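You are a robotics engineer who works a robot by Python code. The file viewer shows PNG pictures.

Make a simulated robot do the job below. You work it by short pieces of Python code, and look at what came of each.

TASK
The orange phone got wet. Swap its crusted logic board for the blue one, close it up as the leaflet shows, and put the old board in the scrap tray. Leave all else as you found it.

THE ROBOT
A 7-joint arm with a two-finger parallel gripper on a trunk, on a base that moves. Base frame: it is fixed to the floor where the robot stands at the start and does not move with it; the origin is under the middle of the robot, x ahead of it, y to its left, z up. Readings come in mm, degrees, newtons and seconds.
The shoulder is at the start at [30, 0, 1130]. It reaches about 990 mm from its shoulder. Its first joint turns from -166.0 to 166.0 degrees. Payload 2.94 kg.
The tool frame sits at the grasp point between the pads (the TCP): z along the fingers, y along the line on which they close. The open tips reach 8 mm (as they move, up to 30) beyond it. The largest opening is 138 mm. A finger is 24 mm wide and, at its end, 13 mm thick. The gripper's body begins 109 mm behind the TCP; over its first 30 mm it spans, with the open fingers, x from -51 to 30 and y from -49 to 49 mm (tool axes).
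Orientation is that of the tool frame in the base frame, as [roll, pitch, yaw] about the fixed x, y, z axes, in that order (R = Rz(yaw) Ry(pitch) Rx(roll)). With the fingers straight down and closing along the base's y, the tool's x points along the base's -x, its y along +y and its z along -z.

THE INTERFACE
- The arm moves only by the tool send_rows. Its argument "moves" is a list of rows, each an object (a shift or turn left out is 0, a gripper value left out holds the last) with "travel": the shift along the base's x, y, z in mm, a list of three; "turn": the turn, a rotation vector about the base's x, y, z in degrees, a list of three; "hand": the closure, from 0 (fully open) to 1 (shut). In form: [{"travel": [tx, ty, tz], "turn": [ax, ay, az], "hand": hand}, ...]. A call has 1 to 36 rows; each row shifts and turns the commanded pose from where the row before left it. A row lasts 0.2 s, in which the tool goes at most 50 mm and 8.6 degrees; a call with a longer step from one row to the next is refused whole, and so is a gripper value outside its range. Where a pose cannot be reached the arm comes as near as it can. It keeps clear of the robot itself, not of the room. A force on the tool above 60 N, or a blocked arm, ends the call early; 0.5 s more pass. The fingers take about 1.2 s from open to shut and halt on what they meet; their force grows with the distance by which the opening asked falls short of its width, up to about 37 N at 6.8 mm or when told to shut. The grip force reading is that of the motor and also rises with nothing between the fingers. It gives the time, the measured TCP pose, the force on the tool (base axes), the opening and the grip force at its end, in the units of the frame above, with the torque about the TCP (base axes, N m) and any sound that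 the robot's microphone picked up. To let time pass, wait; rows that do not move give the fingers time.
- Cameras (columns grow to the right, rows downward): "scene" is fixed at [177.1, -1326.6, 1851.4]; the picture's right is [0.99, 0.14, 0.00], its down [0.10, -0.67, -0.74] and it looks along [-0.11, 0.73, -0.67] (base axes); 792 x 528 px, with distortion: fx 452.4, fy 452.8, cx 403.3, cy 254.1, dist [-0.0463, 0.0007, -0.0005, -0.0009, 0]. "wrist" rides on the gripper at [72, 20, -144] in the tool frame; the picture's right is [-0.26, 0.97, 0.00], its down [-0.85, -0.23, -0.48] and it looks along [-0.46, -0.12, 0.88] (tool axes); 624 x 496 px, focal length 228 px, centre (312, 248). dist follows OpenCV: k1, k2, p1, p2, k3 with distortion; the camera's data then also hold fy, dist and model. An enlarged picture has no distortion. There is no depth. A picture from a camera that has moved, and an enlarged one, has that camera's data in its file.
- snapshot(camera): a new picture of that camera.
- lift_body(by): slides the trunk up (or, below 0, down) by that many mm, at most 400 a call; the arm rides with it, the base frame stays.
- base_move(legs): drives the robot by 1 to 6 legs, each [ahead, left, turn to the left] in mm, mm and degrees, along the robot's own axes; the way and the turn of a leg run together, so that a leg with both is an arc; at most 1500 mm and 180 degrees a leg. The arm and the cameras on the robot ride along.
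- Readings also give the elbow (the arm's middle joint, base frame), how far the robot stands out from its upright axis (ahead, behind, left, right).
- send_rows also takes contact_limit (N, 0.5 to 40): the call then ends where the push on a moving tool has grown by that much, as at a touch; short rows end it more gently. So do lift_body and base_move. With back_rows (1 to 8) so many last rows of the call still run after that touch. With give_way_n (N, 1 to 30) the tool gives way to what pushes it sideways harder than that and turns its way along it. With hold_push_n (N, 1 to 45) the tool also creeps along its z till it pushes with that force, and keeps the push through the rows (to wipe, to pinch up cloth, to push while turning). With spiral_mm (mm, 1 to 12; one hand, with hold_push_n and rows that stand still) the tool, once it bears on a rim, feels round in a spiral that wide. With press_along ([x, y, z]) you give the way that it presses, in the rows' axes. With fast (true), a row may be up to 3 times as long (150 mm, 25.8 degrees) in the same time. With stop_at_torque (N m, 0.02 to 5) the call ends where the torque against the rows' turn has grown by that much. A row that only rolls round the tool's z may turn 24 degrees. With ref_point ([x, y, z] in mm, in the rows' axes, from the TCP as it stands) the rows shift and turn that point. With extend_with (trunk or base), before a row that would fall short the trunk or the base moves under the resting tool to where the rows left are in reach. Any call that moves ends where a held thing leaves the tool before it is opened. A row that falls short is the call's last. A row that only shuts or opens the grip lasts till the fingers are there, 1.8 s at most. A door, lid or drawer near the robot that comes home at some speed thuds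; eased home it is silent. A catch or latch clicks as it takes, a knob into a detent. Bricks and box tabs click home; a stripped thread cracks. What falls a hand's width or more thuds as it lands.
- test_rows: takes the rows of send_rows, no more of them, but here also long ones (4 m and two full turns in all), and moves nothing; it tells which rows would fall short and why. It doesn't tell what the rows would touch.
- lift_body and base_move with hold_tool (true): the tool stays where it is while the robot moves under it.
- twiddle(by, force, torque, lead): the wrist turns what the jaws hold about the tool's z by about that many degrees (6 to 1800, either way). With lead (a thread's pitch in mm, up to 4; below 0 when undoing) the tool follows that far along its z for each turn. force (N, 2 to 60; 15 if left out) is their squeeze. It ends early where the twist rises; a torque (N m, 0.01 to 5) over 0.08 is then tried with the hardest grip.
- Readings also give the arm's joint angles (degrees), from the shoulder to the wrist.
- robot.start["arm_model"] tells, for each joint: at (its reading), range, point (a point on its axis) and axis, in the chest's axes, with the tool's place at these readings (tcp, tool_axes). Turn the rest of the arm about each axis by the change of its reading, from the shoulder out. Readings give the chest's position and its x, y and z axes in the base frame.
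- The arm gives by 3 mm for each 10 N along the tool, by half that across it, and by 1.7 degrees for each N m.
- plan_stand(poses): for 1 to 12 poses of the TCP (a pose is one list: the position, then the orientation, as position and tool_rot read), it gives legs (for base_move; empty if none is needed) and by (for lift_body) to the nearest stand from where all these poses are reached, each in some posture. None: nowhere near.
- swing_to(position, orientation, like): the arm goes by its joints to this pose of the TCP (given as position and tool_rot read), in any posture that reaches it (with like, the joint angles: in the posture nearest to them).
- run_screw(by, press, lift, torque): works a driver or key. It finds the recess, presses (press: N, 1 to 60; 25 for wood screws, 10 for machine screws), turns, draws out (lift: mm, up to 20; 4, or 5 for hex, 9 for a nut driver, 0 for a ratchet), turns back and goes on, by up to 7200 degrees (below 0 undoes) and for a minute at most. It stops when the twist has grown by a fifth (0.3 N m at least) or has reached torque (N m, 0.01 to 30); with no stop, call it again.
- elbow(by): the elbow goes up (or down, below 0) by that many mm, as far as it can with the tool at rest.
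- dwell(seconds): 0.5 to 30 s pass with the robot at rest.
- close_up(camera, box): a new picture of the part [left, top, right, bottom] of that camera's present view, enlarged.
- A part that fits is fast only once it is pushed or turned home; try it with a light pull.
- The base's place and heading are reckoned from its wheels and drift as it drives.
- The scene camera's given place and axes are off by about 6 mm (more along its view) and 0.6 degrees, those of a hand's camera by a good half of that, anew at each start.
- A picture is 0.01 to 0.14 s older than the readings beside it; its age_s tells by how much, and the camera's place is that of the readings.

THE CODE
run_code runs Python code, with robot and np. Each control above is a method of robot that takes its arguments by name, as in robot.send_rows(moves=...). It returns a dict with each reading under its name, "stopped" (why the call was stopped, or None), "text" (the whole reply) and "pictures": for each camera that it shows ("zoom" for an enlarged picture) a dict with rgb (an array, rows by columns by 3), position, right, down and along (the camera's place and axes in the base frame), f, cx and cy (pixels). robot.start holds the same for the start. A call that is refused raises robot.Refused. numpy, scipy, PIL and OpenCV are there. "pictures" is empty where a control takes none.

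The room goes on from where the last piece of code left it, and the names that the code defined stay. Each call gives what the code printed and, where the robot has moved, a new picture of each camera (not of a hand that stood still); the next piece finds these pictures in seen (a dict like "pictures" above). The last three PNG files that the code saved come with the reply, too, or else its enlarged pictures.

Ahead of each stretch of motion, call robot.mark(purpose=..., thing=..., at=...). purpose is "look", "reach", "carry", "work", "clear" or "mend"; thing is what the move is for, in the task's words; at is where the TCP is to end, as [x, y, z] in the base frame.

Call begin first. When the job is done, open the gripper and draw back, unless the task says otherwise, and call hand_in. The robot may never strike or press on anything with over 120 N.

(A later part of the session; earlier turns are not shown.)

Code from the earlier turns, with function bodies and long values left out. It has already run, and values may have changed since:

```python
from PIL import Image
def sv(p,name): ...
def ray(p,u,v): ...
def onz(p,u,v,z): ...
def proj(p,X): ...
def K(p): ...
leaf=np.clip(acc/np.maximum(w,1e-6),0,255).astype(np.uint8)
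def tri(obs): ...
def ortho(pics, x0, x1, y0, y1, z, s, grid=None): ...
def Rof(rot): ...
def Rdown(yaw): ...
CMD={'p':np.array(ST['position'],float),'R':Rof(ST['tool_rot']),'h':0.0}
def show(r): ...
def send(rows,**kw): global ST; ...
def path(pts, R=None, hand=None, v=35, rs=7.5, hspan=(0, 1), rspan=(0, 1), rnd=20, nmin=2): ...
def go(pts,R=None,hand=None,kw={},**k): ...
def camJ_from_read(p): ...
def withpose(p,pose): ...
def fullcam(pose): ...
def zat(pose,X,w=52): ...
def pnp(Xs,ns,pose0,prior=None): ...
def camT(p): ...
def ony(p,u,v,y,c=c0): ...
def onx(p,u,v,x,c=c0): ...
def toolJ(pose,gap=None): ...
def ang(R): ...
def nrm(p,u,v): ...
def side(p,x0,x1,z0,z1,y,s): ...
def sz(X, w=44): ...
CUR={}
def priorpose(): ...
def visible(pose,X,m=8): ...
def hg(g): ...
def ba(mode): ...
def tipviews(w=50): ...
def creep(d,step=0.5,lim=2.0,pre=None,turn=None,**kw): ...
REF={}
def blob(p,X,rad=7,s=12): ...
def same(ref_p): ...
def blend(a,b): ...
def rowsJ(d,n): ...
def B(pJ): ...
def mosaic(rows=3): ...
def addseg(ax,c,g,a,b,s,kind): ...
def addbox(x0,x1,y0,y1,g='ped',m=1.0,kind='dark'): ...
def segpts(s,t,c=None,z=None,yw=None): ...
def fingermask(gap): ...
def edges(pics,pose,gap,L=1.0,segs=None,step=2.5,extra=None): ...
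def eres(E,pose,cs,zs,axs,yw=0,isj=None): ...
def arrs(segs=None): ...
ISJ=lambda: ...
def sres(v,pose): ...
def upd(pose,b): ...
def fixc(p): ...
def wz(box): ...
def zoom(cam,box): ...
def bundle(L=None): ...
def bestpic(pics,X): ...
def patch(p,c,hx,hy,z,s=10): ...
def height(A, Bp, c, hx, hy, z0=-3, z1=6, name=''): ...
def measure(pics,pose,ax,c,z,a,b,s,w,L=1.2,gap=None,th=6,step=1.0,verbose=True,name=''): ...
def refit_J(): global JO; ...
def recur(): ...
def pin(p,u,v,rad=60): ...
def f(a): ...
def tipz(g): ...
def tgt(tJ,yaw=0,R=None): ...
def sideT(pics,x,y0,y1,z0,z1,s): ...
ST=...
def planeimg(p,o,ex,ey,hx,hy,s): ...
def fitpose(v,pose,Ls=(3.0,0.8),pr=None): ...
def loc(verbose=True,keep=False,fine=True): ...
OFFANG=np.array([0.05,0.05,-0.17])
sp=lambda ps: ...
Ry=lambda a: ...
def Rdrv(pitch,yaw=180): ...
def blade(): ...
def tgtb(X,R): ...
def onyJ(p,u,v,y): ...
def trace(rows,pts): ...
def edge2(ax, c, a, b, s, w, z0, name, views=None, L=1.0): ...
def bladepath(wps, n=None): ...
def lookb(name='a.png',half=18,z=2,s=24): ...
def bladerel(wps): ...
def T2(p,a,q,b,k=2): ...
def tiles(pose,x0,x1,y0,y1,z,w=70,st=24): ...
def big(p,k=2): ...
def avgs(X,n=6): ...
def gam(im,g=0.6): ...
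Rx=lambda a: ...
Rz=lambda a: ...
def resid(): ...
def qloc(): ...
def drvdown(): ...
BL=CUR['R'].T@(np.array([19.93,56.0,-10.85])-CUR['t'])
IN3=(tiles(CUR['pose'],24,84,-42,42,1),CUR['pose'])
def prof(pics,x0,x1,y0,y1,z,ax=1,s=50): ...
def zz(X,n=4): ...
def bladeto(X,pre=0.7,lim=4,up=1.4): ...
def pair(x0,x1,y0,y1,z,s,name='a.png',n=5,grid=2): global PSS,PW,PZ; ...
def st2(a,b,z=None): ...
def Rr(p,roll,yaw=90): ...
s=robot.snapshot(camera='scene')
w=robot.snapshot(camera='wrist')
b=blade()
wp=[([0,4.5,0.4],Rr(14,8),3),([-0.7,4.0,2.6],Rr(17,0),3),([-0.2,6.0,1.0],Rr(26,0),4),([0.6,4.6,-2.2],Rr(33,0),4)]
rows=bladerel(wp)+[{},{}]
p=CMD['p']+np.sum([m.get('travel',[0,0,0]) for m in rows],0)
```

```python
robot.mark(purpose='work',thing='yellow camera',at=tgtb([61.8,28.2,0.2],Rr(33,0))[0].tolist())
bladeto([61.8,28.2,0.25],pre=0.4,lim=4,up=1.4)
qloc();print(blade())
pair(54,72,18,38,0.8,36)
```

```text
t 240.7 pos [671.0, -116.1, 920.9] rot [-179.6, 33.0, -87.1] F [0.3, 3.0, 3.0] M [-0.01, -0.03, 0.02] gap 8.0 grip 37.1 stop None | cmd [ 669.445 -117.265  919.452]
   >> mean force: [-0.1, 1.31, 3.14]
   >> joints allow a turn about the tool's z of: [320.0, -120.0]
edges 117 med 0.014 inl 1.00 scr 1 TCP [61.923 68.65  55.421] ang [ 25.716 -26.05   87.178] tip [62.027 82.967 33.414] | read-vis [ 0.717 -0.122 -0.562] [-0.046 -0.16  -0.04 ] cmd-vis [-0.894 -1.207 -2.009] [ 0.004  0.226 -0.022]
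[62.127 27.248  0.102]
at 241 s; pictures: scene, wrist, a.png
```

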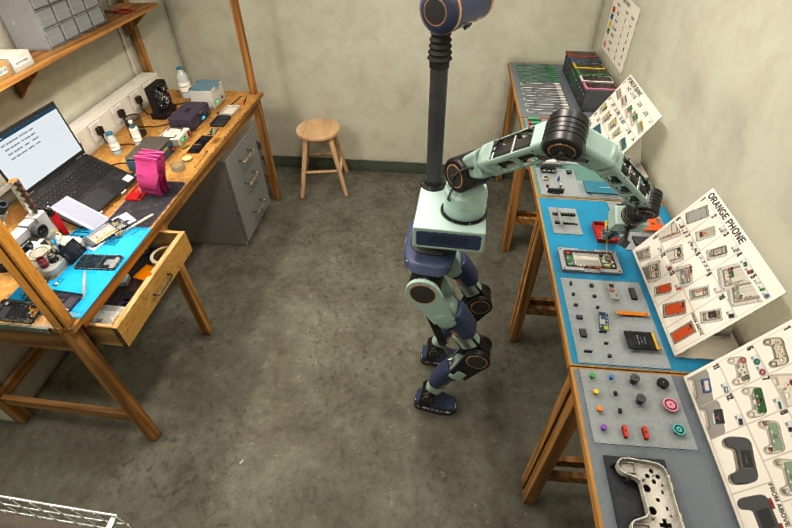

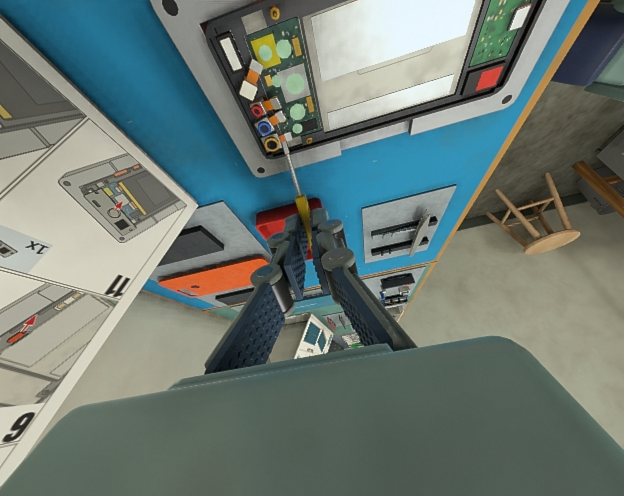

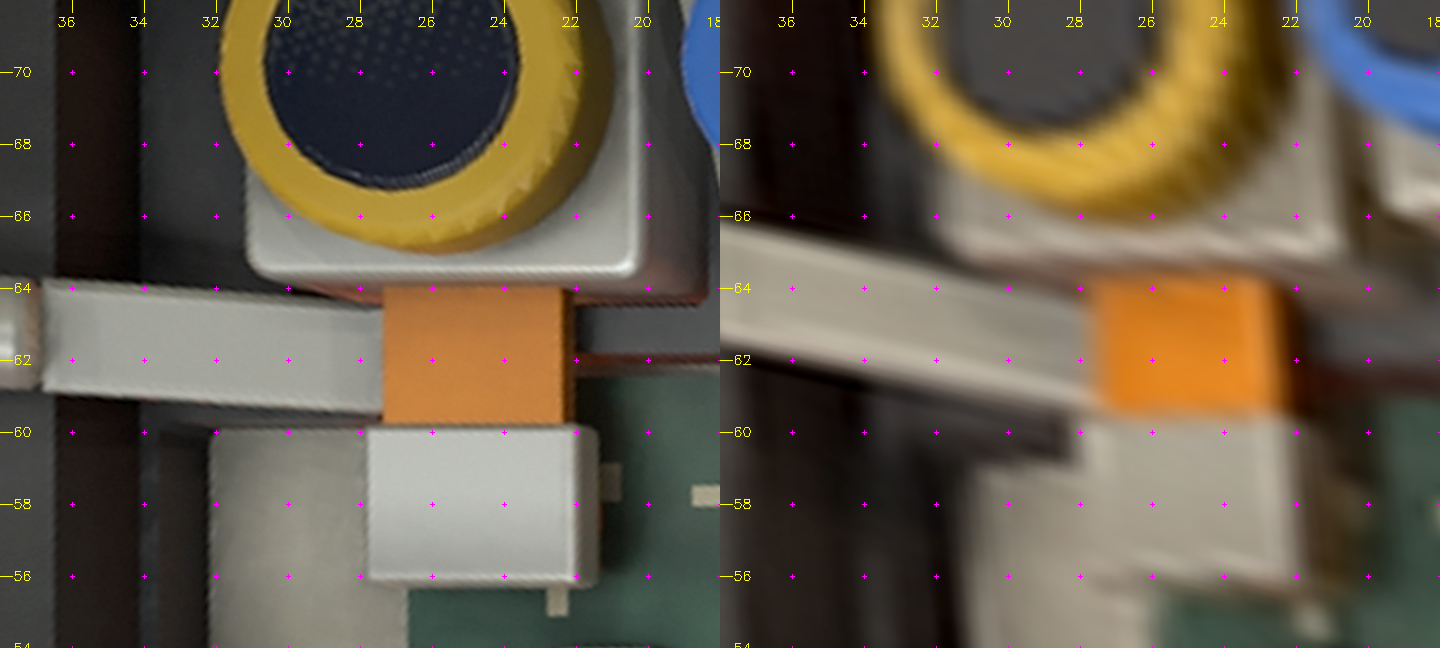

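```python
rows=bladerel([([-0.15,-1.0,0.2],None,2),([0,0,0.3],Rr(33,12),4)])+[{},{}]
r=send(rows)
print(r['text'])
qloc();print(blade())
pair(52,78,14,38,0.8,30)
```

```text
t 242.8 pos [675.1, -118.1, 921.6] rot [168.2, 33.0, -87.3] F [-0.4, 0.1, -0.9] M [-0.04, -0.01, 0.0] gap 8.0 grip 36.8 stop None | cmd [ 674.277 -117.771  919.537]
   >> mean force: [0.51, 0.0, 0.72]
   >> joints allow a turn about the tool's z of: [310.0, -110.0]
   >> heard: pop
time_s: 242.8
position: [675.1, -118.1, 921.6]
tool_rot: [168.2, 33.0, -87.3]
wrist_force: [-0.4, 0.1, -0.9]
mean force: [0.51, 0.0, 0.72]
moment: [-0.04, -0.01, 0.0]
finger_gap: 8.0
gripper_force: 36.8
joint angles: [39.8, 52.4, 42.3, 90.4, -2.4, 64.5, -99.9]
elbow: [443.6, -318.9, 1332.0]
joints allow a turn about the tool's z of: [310.0, -110.0]
trunk travel left (down, up): [-351.0, 103.0]
robot x, y, heading: [171.5, -146.9, -0.1]
stands out: [614.0, 283.0, 283.0, 283.0]
chest position: [170.2, -151.1, 1130.0]
chest axes: [[1.0, 0.0025, 0.0], [-0.0025, 1.0, 0.0], [0.0, 0.0, 1.0]]
heard: pop
edges 113 med 0.019 inl 0.97 scr 2 TCP [65.467 68.221 55.311] ang [ 35.017 -16.881  90.075] tip [60.122 82.231 33.76 ] | read-vis [ 1.168 -1.895  0.249] [ 0.025 -0.091  0.07 ] cmd-vis [ 0.363 -1.525 -1.814] [0.076 0.127 0.179]
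[60.478 26.513  0.448]
at 243 s; pictures: scene, wrist, a.png
```

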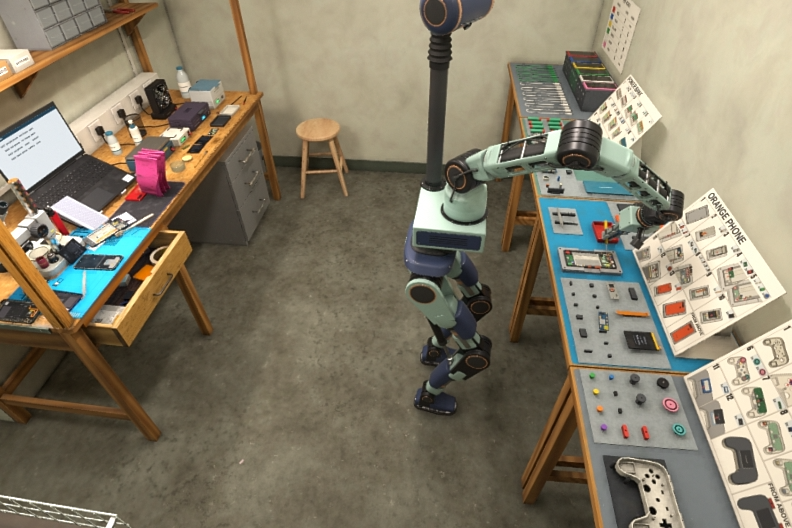

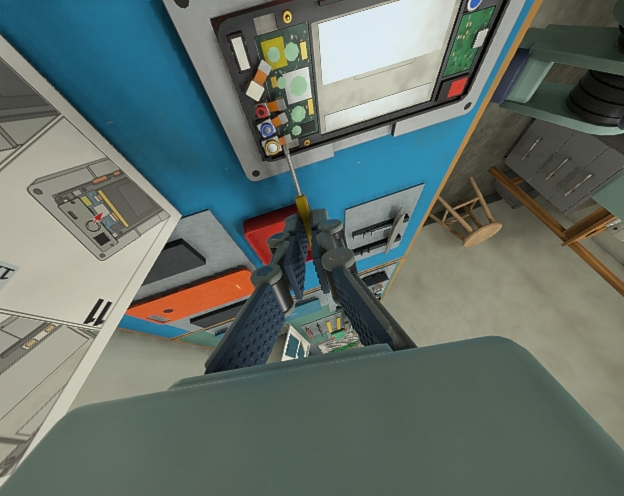

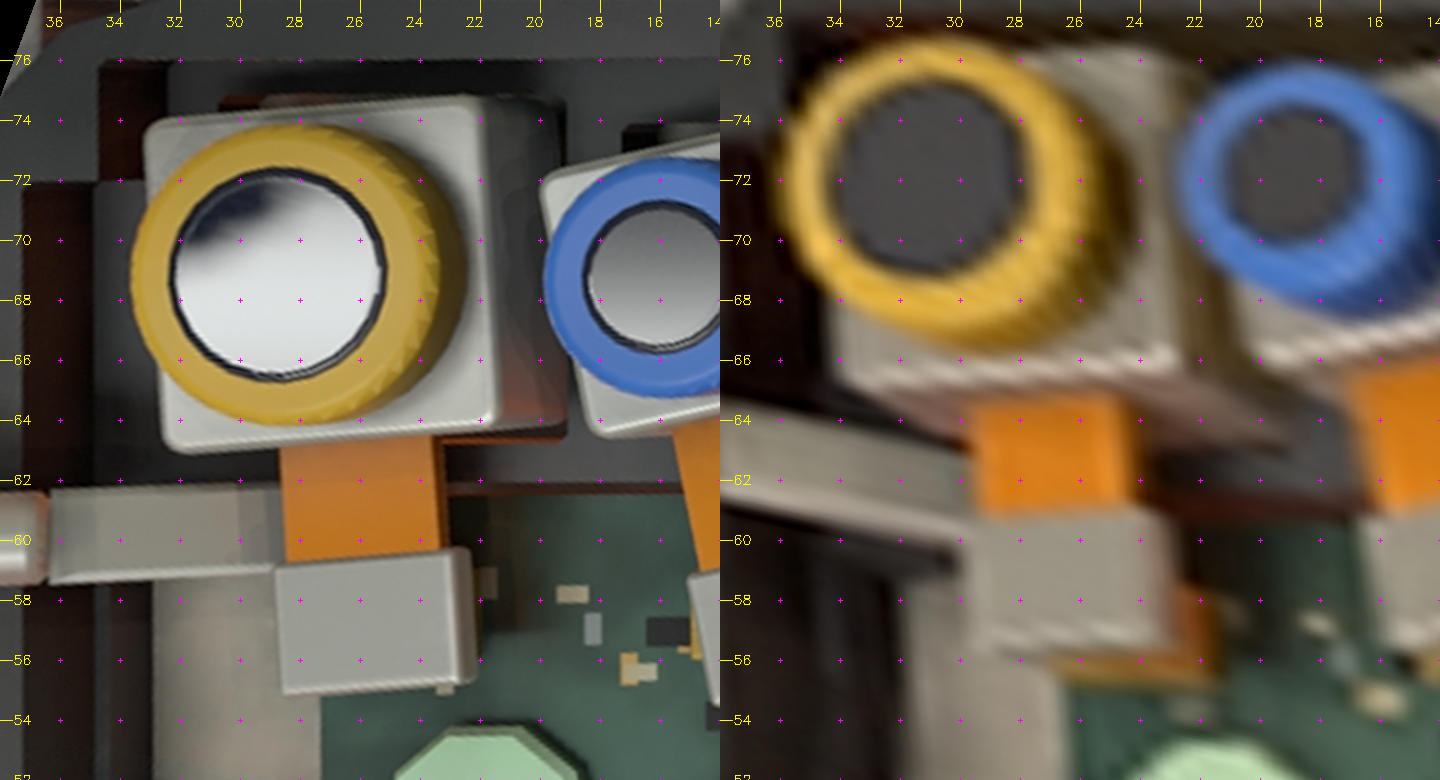

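```python
print(st2((54.9,28.5),(56.3,29.6)),st2((55.3,22.9),(56.6,23.2)),st2((68.8,28.9),(72.0,31.2)),st2((68.8,15.8),(72.2,18.7)))
pair(32,64,14,40,-0.5,26)
```

```text
(array([55.16, 27.11,  2.89]), 0.06) (array([55.65, 21.6 ,  2.44]), 0.22) (array([69.02, 25.21,  6.02]), 0.05) (array([69.04, 12.41,  6.33]), 0.05)
at 243 s; pictures: a.png
```

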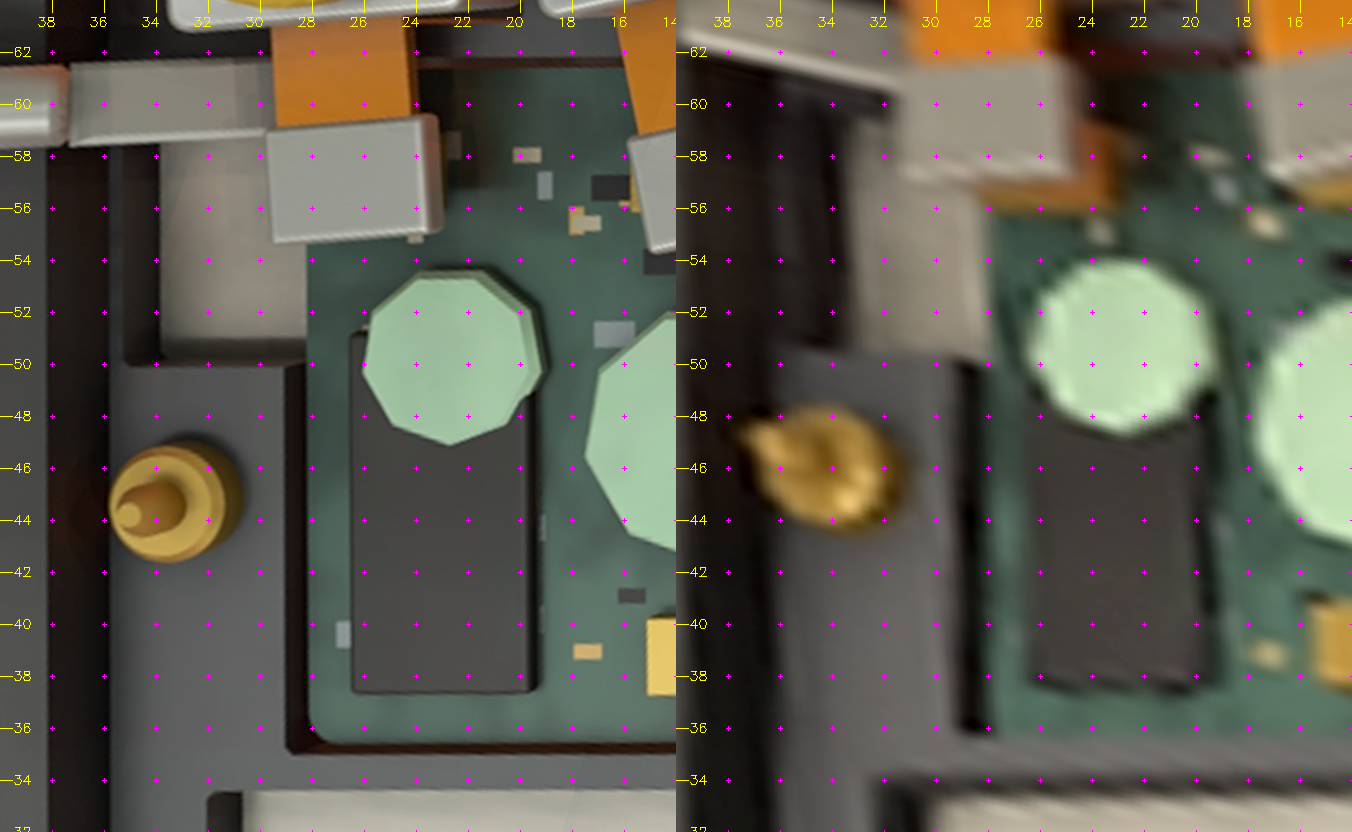

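```python
b=blade()
wp=[([0,2.8,0.9],Rr(34,9),3),([-5,0.9,1.0],Rr(41,2),3),([-2.8,-0.4,-0.8],Rr(46,0),3)]
rows=bladerel(wp)+[{},{}]
p=CMD['p']+np.sum([m.get('travel',[0,0,0]) for m in rows],0)
print(robot.test_rows(moves=rows)['text'][:300])
robot.mark(purpose='reach',thing='old logic board',at=p.tolist())
send(rows,contact_limit=6)
qloc();print(blade())
pair(42,64,20,40,-0.5,32)
```

```text
every row is in reach
t 245.2 pos [662.6, -127.2, 928.9] rot [-179.8, 45.8, -87.0] F [0.3, 0.9, 0.5] M [0.02, 0.03, 0.0] gap 8.0 grip 37.0 stop None | cmd [ 662.033 -128.856  928.947]
   >> mean force: [-0.18, 0.18, 0.13]
   >> joints allow a turn about the tool's z of: [320.0, -110.0]
edges 112 med 0.028 inl 0.96 scr 2 TCP [53.552 58.144 63.978] ang [ 35.799 -35.85   84.754] tip [53.561 76.978 45.686] | read-vis [ 0.143 -0.281 -1.118] [-0.035 -0.101 -0.022] cmd-vis [-0.506 -1.907 -1.071] [ 0.215  0.088 -0.178]
[53.739 30.015  0.866]
at 245 s; pictures: scene, wrist, a.png
```

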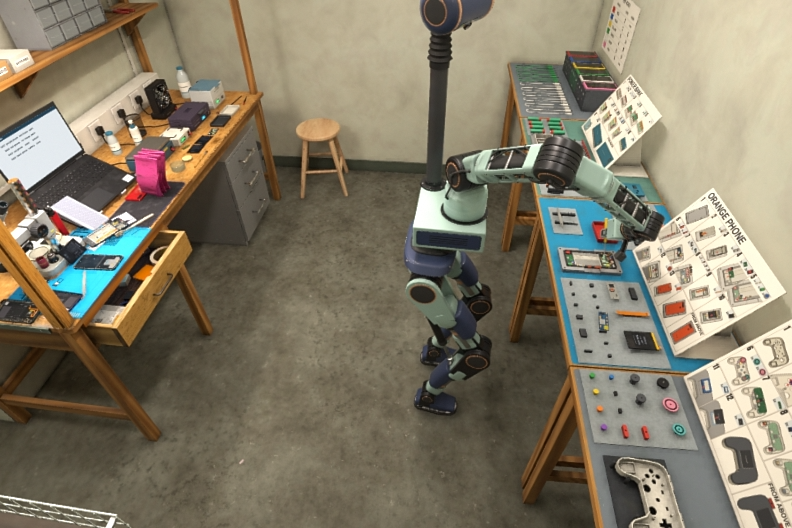

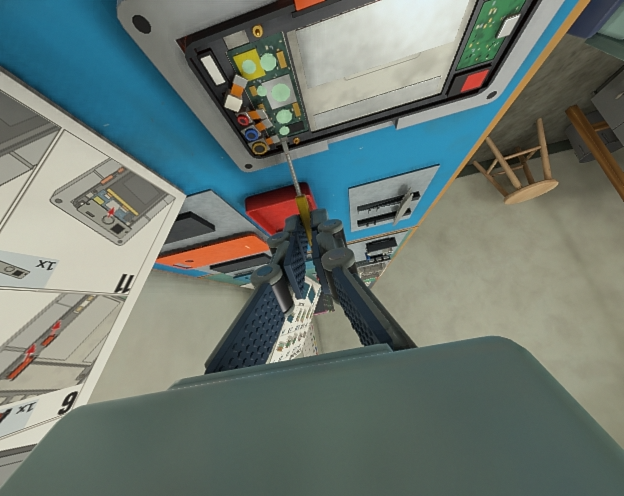

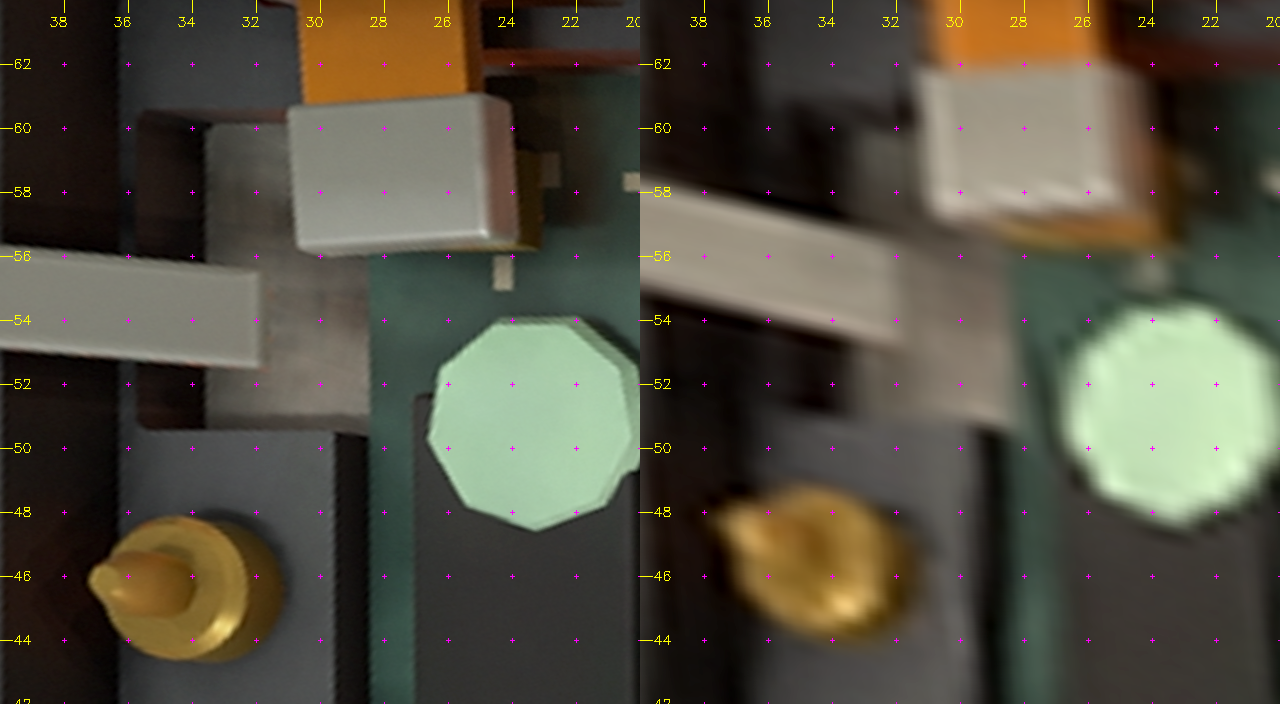

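```python
rows=rowsJ([-0.9,-0.3,-1.4],2)+rowsJ([0,-0.5,-1.2],2)+rowsJ([0,-1.6,-0.3],3)+[{},{}]
p=CMD['p']+np.sum([m.get('travel',[0,0,0]) for m in rows],0)
robot.mark(purpose='work',thing='old logic board',at=p.tolist())
send(rows,contact_limit=5)
qloc();print(blade())
pair(42,64,20,40,-0.5,32)
```

```text
t 247.2 pos [661.1, -129.7, 927.4] rot [-179.8, 45.8, -87.0] F [0.2, 0.7, 0.5] M [0.01, 0.01, 0.0] gap 8.0 grip 37.0 stop None | cmd [ 661.255 -131.298  926.047]
   >> mean force: [0.36, 0.06, -0.01]
   >> joints allow a turn about the tool's z of: [320.0, -110.0]
edges 110 med 0.024 inl 0.97 scr 2 TCP [51.761 55.838 61.729] ang [ 35.816 -35.835  84.784] tip [51.757 74.671 43.436] | read-vis [ 0.31  -0.397 -0.369] [-0.033 -0.109 -0.056] cmd-vis [ 0.384 -2.001 -1.722] [ 0.217  0.08  -0.212]
[51.958 27.707 -1.382]
at 247 s; pictures: scene, wrist, a.png
```

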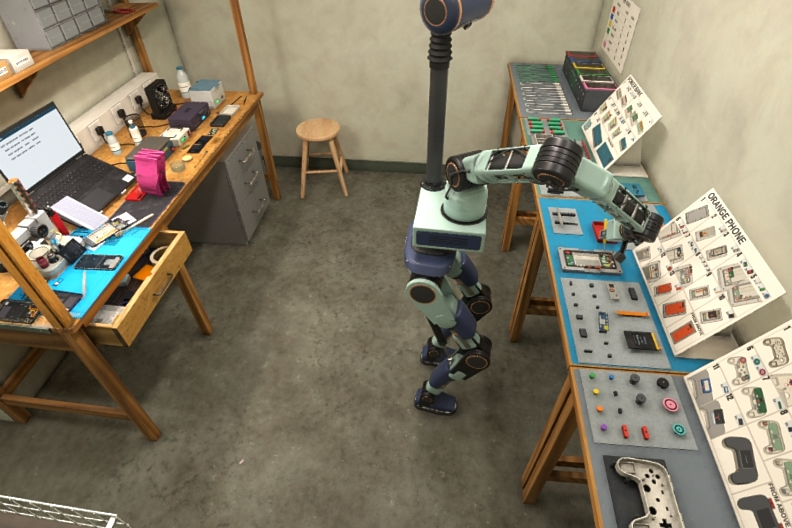

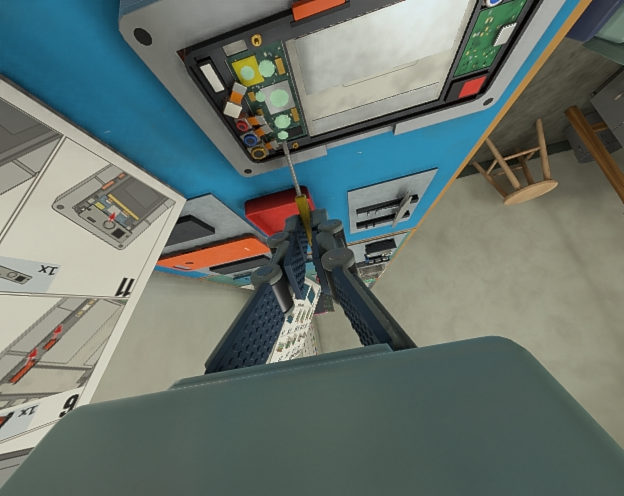

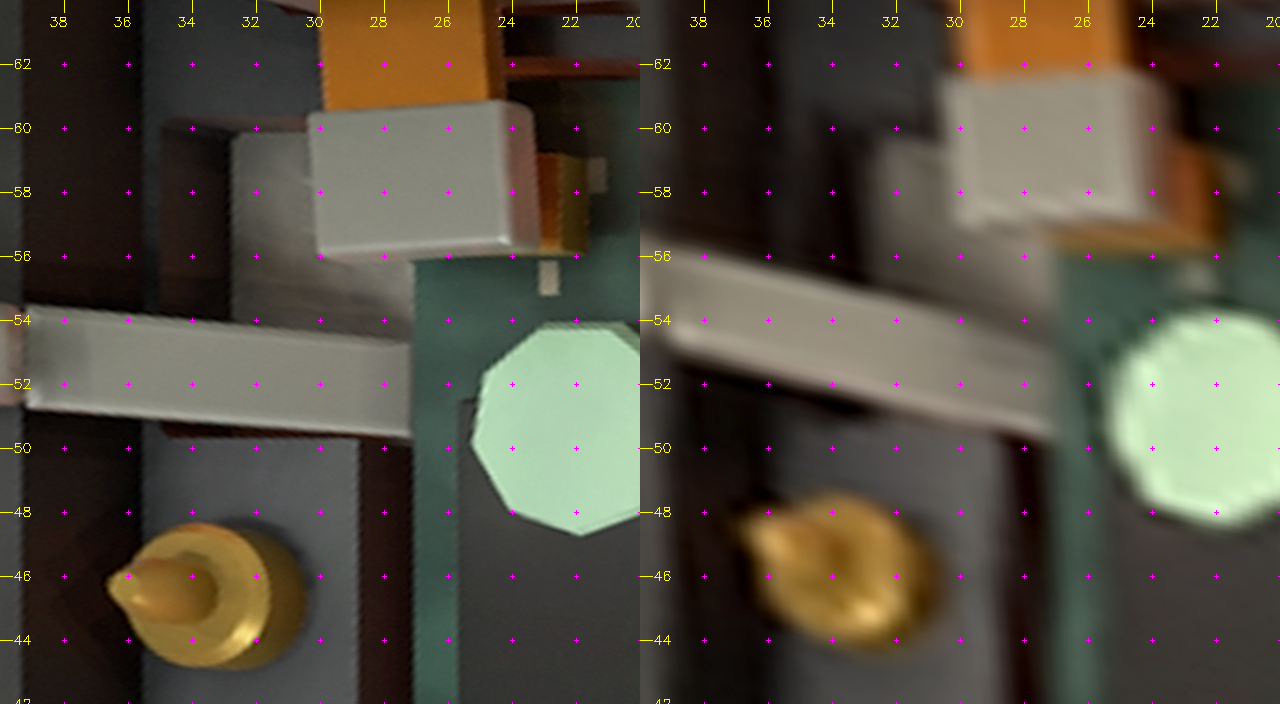

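```python
pair(30,80,-40,40,-0.5,11)
```

```text
at 247 s; pictures: a.png
```

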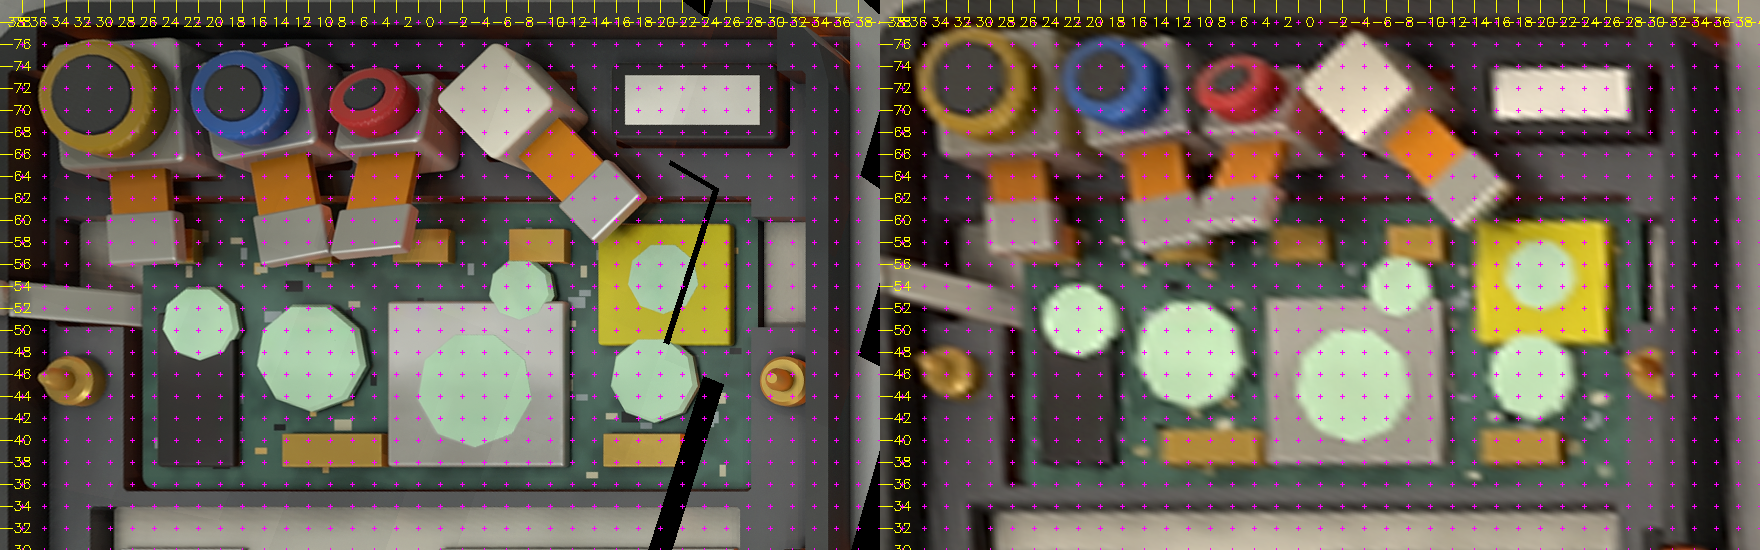

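```python
rows=rowsJ([0.2,-0.5,-0.25],1)+rowsJ([0,-1.0,0],2)+[{}]+rowsJ([0,-0.2,2.0],4)+[{},{}]
send(rows,contact_limit=7)
qloc();print(blade())
pair(30,80,-40,40,-0.5,11)
```

```text
t 249.3 pos [662.5, -132.6, 928.9] rot [-179.8, 45.8, -87.0] F [-0.6, 0.3, -0.3] M [-0.03, 0.04, -0.03] gap 8.0 grip 36.9 stop None | cmd [ 661.539 -132.986  927.797]
   >> mean force: [0.09, 0.12, -0.23]
   >> joints allow a turn about the tool's z of: [320.0, -110.0]
edges 116 med 0.026 inl 0.95 scr 2 TCP [53.344 53.462 62.684] ang [ 35.794 -35.817  84.78 ] tip [53.343 72.287 44.383] | read-vis [-0.02  -0.987  0.176] [-0.008 -0.11  -0.046] cmd-vis [-0.998 -1.325 -0.927] [ 0.241  0.079 -0.203]
[53.535 25.304 -0.415]
at 249 s; pictures: scene, wrist, a.png
```

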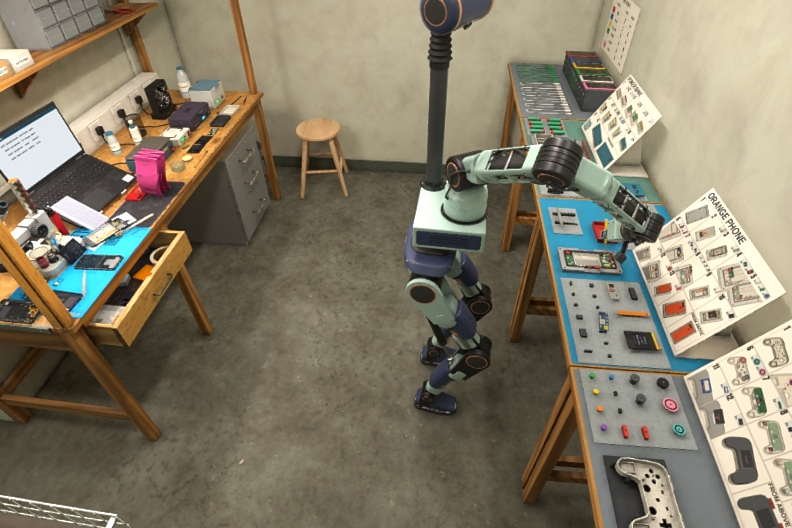

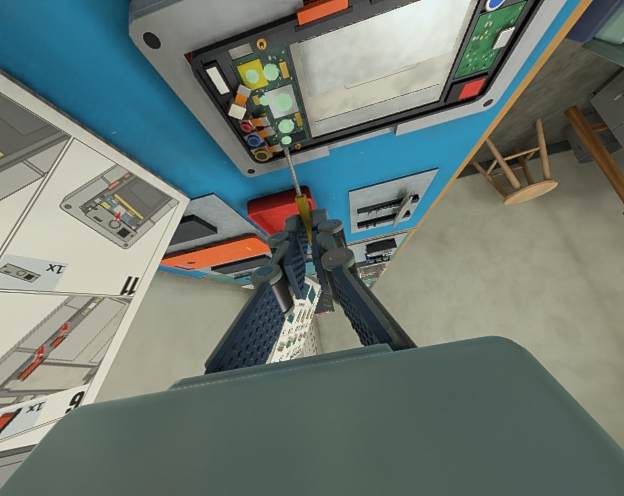

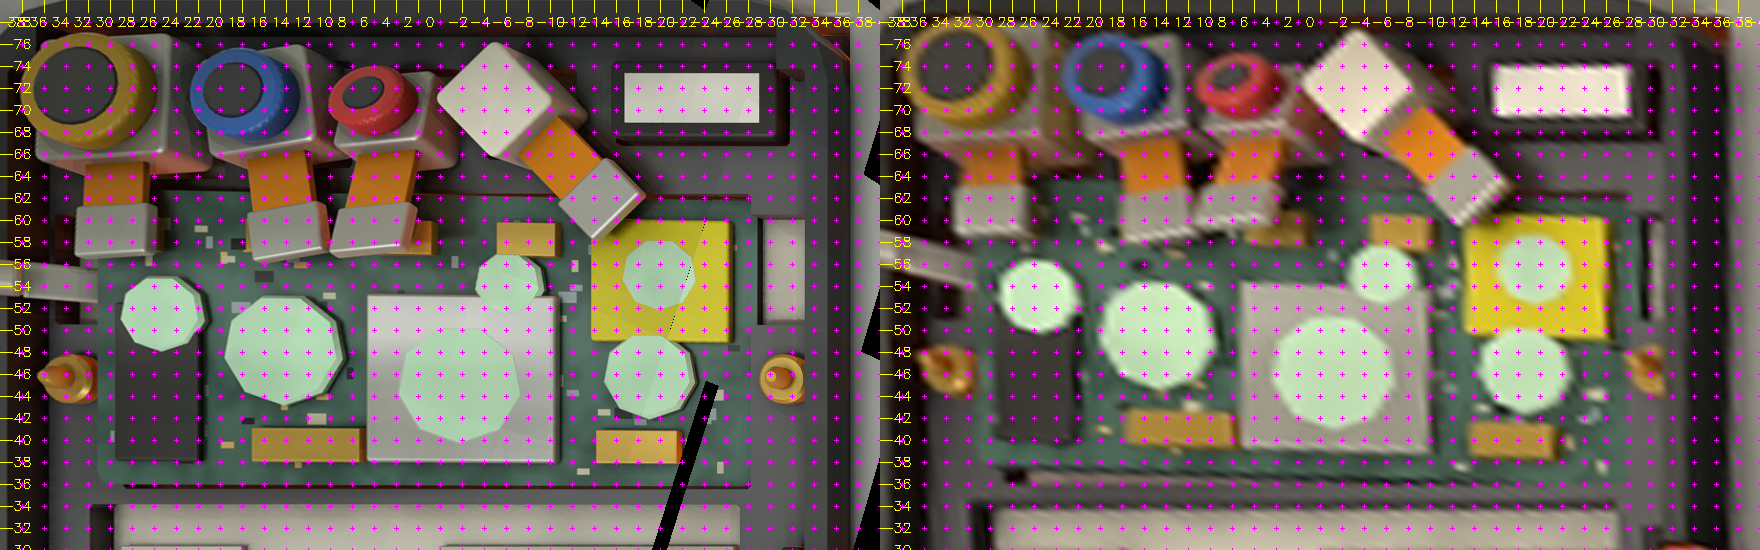

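```python
b=blade()
W=[([52.5,24.8,0.5],Rr(38,0,90),3),([46,24.4,1.1],Rr(33,0,96),4),([40.5,23.6,1.1],Rr(28,0,112),5)]
def babs(W):
    b=blade();o=[]
    for X,R,n in W: o.append((np.array(X)-b,R,n));b=np.array(X,float)
    return bladerel(o)
rows=babs(W)+[{},{}]
print(robot.test_rows(moves=rows)['text'][:300])
p=CMD['p']+np.sum([m.get('travel',[0,0,0]) for m in rows],0)
robot.mark(purpose='work',thing='old logic board',at=p.tolist())
send(rows,contact_limit=5)
qloc();print(blade())
pair(26,80,-40,42,1,10.5)
```

```text
every row is in reach
t 252.3 pos [633.4, -122.1, 918.2] rot [179.9, 28.1, -65.3] F [0.8, 0.5, 0.0] M [0.03, 0.01, -0.03] gap 8.0 grip 36.6 stop None | cmd [ 630.658 -121.411  917.611]
   >> mean force: [-0.15, -0.28, -0.03]
   >> joints allow a turn about the tool's z of: [330.0, -100.0]
edges 113 med 0.019 inl 1.00 scr 2 TCP [22.882 65.827 52.554] ang [ 27.42  -18.38  109.242] tip [18.235 77.286 29.394] | read-vis [ 1.905 -1.408 -0.394] [ 0.014 -0.03   0.031] cmd-vis [-0.799 -0.583 -0.983] [ 0.004 -0.1   -0.016]
[40.037 23.125  1.011]
at 252 s; pictures: scene, wrist, a.png
```

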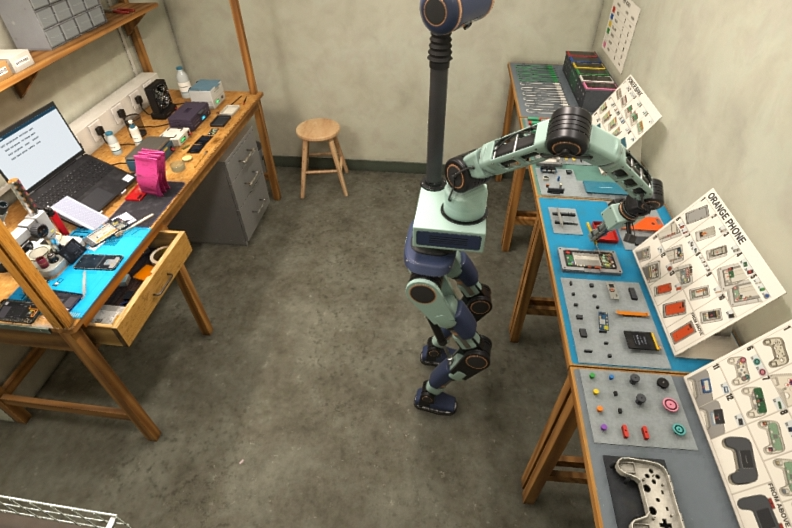

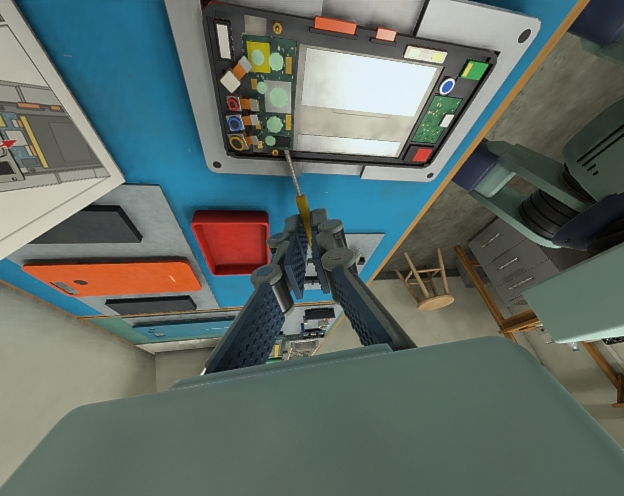

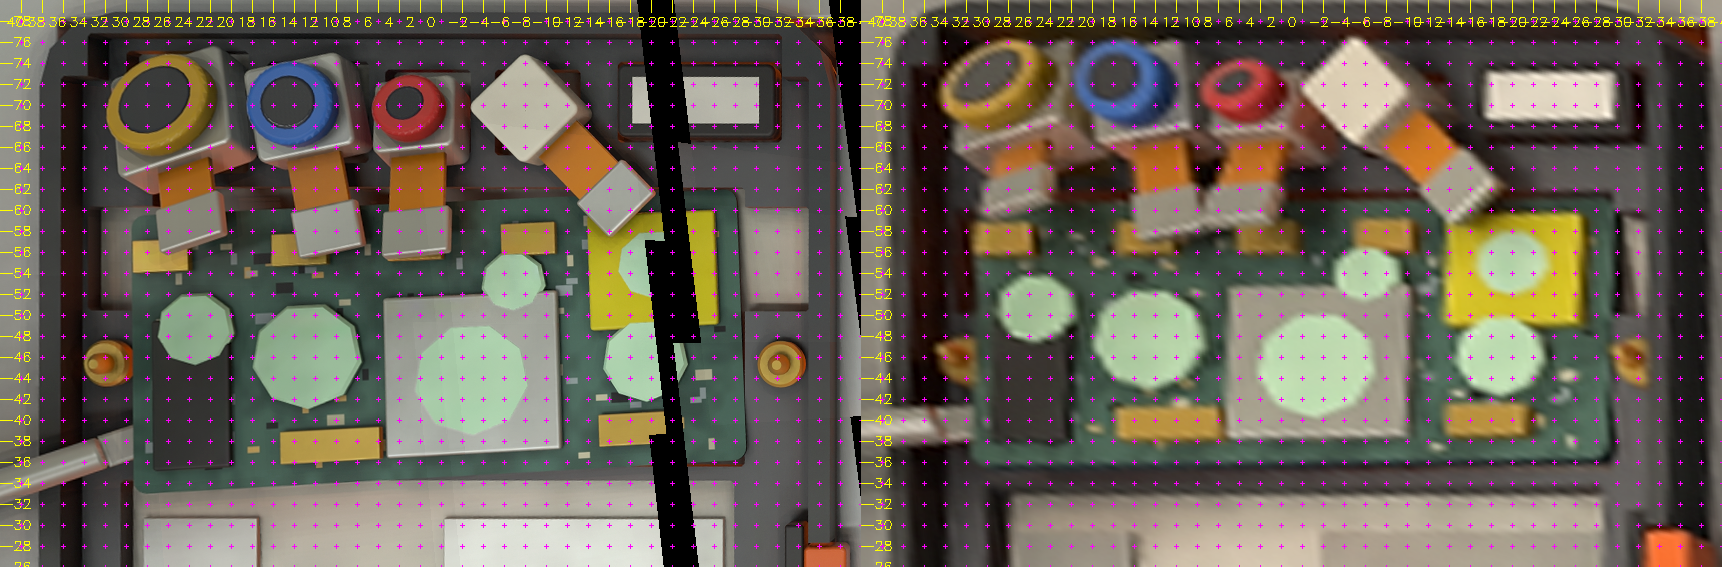

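```python
print(st2((33.2,28.8),(35.6,30.5)),st2((59.3,29.0),(60,30.6)),st2((36.3,-29.2),(35.8,-29.3)))
print([ (k,type(globals()[k])) for k in ['IN1','IN2','IN3']])
try:
    pics=IN3['pics'] if isinstance(IN3,dict) else IN3
    print(len(pics))
except Exception as e: print(e)
T=tiles(CUR['pose'],-84,-20,-40,40,0,w=70,st=16)
a=ortho(T,-84,-20,-40,40,0,14,4)
Image.fromarray(gam(a,0.85)).save('a.png')
print(REF['driver'].keys(),REF['driver_mat'])
q=sz(blade()-CUR['R']@np.array([60,0,0]),60);sv(q,'b.png')
```

```text
(array([33.7 , 26.55,  4.52]), 0.1) (array([59.01, 27.99,  3.01]), 0.27) (array([ 36.12, -29.01,   0.61]), 0.17)
[('IN1', <class 'tuple'>), ('IN2', <class 'tuple'>), ('IN3', <class 'tuple'>)]
2
dict_keys(['t', 'R', 'cmd', 'cR', 'pos', 'pic', 'BL']) {'t': array([ 19.8  , 120.946,  13.275]), 'R': array([[-0.003, -1.   , -0.   ],
       [-1.   ,  0.003,  0.001],
       [-0.001,  0.   , -1.   ]]), 'cmd': array([627.3, -65.6, 879.5]), 'cR': array([[ 0.047, -0.999, -0.001],
       [-0.999, -0.047,  0.001],
       [-0.001,  0.001, -1.   ]]), 'BL': array([64.992, -0.139, 23.995]), 'tip': array([ 19.715,  55.979, -10.787])}
at 252 s; pictures: a.png, b.png
```

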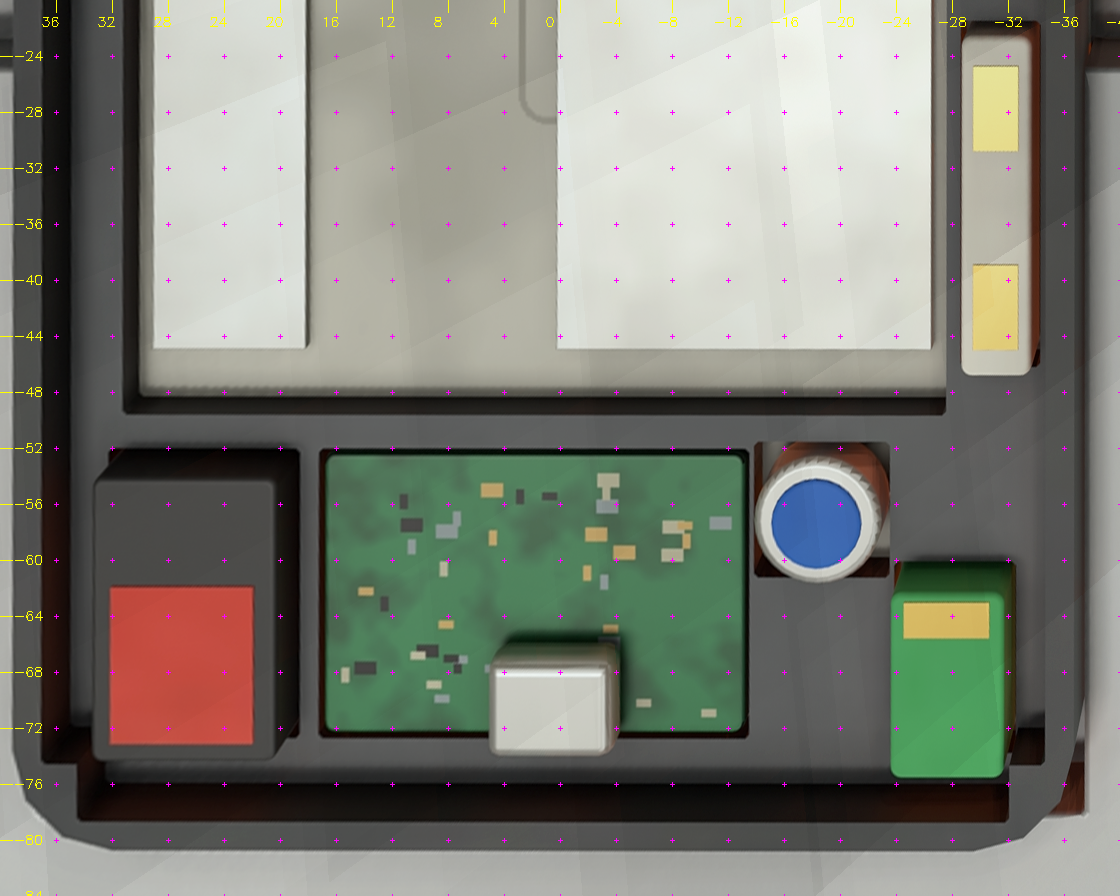

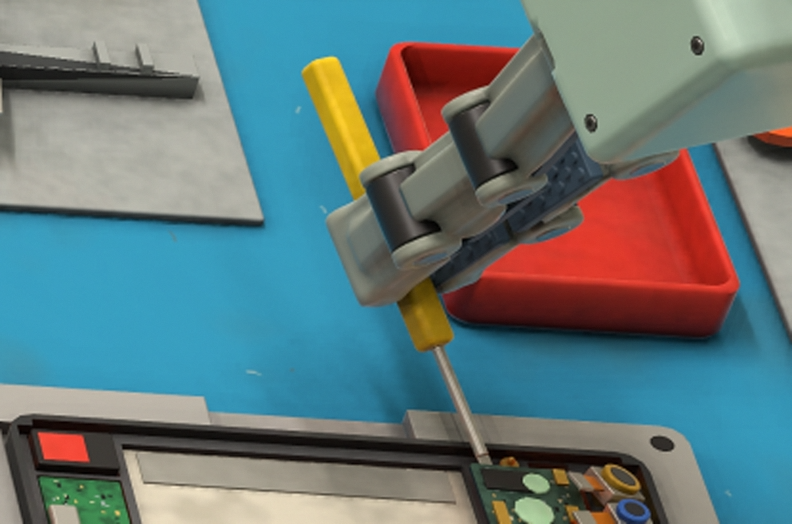

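```python
W=[([39.6,21.5,1.3],Rr(19,0,134),5),([40.2,16,1.7],Rr(13,0,156),5),([41.5,6,2.3],Rr(9,0,174),5)]
rows=babs(W)+[{},{}]
print(robot.test_rows(moves=rows)['text'][:300])
p=CMD['p']+np.sum([m.get('travel',[0,0,0]) for m in rows],0)
robot.mark(purpose='work',thing='old logic board',at=p.tolist())
send(rows,contact_limit=5)
qloc();print(blade())
pair(26,80,-40,42,1,10.5)
```

```text
every row is in reach
t 256.2 pos [594.0, -176.3, 901.7] rot [-179.8, 9.2, -2.9] F [-0.5, -0.2, 0.5] M [0.0, 0.03, -0.01] gap 8.0 grip 36.9 stop None | cmd [ 592.098 -176.924  901.091]
   >> mean force: [-0.3, -0.38, -0.24]
   >> joints allow a turn about the tool's z of: [360.0, -40.0]
edges 155 med 0.038 inl 0.97 scr 3 TCP [-18.705  12.306  35.889] ang [ 13.717  -0.78  173.676] tip [-22.804  12.748   9.961] | read-vis [ 1.427 -0.047 -0.229] [0.158 0.15  0.003] cmd-vis [-0.503 -0.574 -0.838] [-0.009  0.021 -0.366]
[41.333  6.379  2.204]
at 256 s; pictures: scene, wrist, a.png
```

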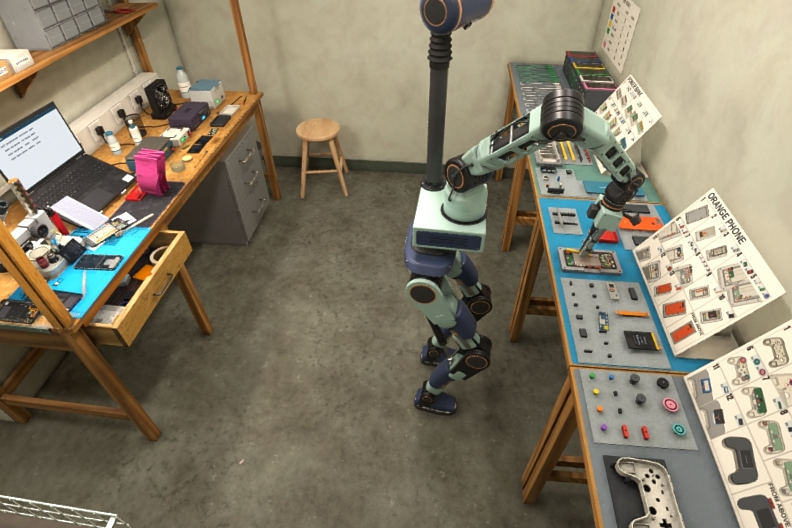

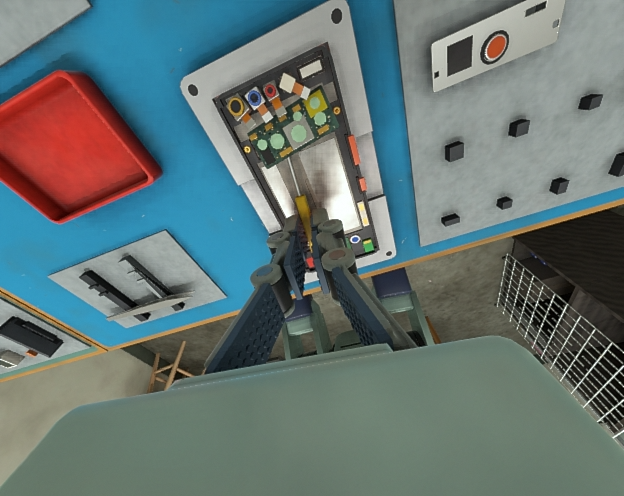

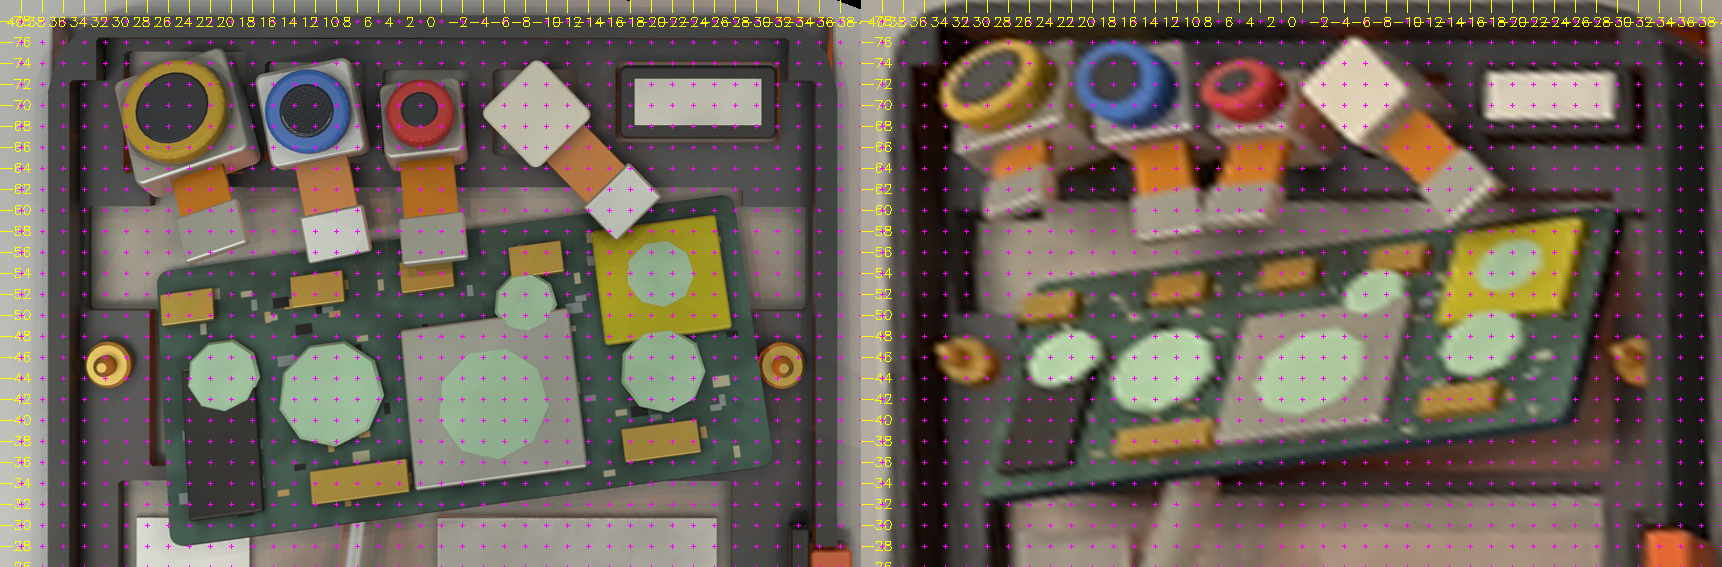

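```python
pair(24,66,-38,36,3,12.5)
print(CUR['pose'][0])
```

```text
[ 69.033 -17.883 168.097]
at 256 s; pictures: a.png
```

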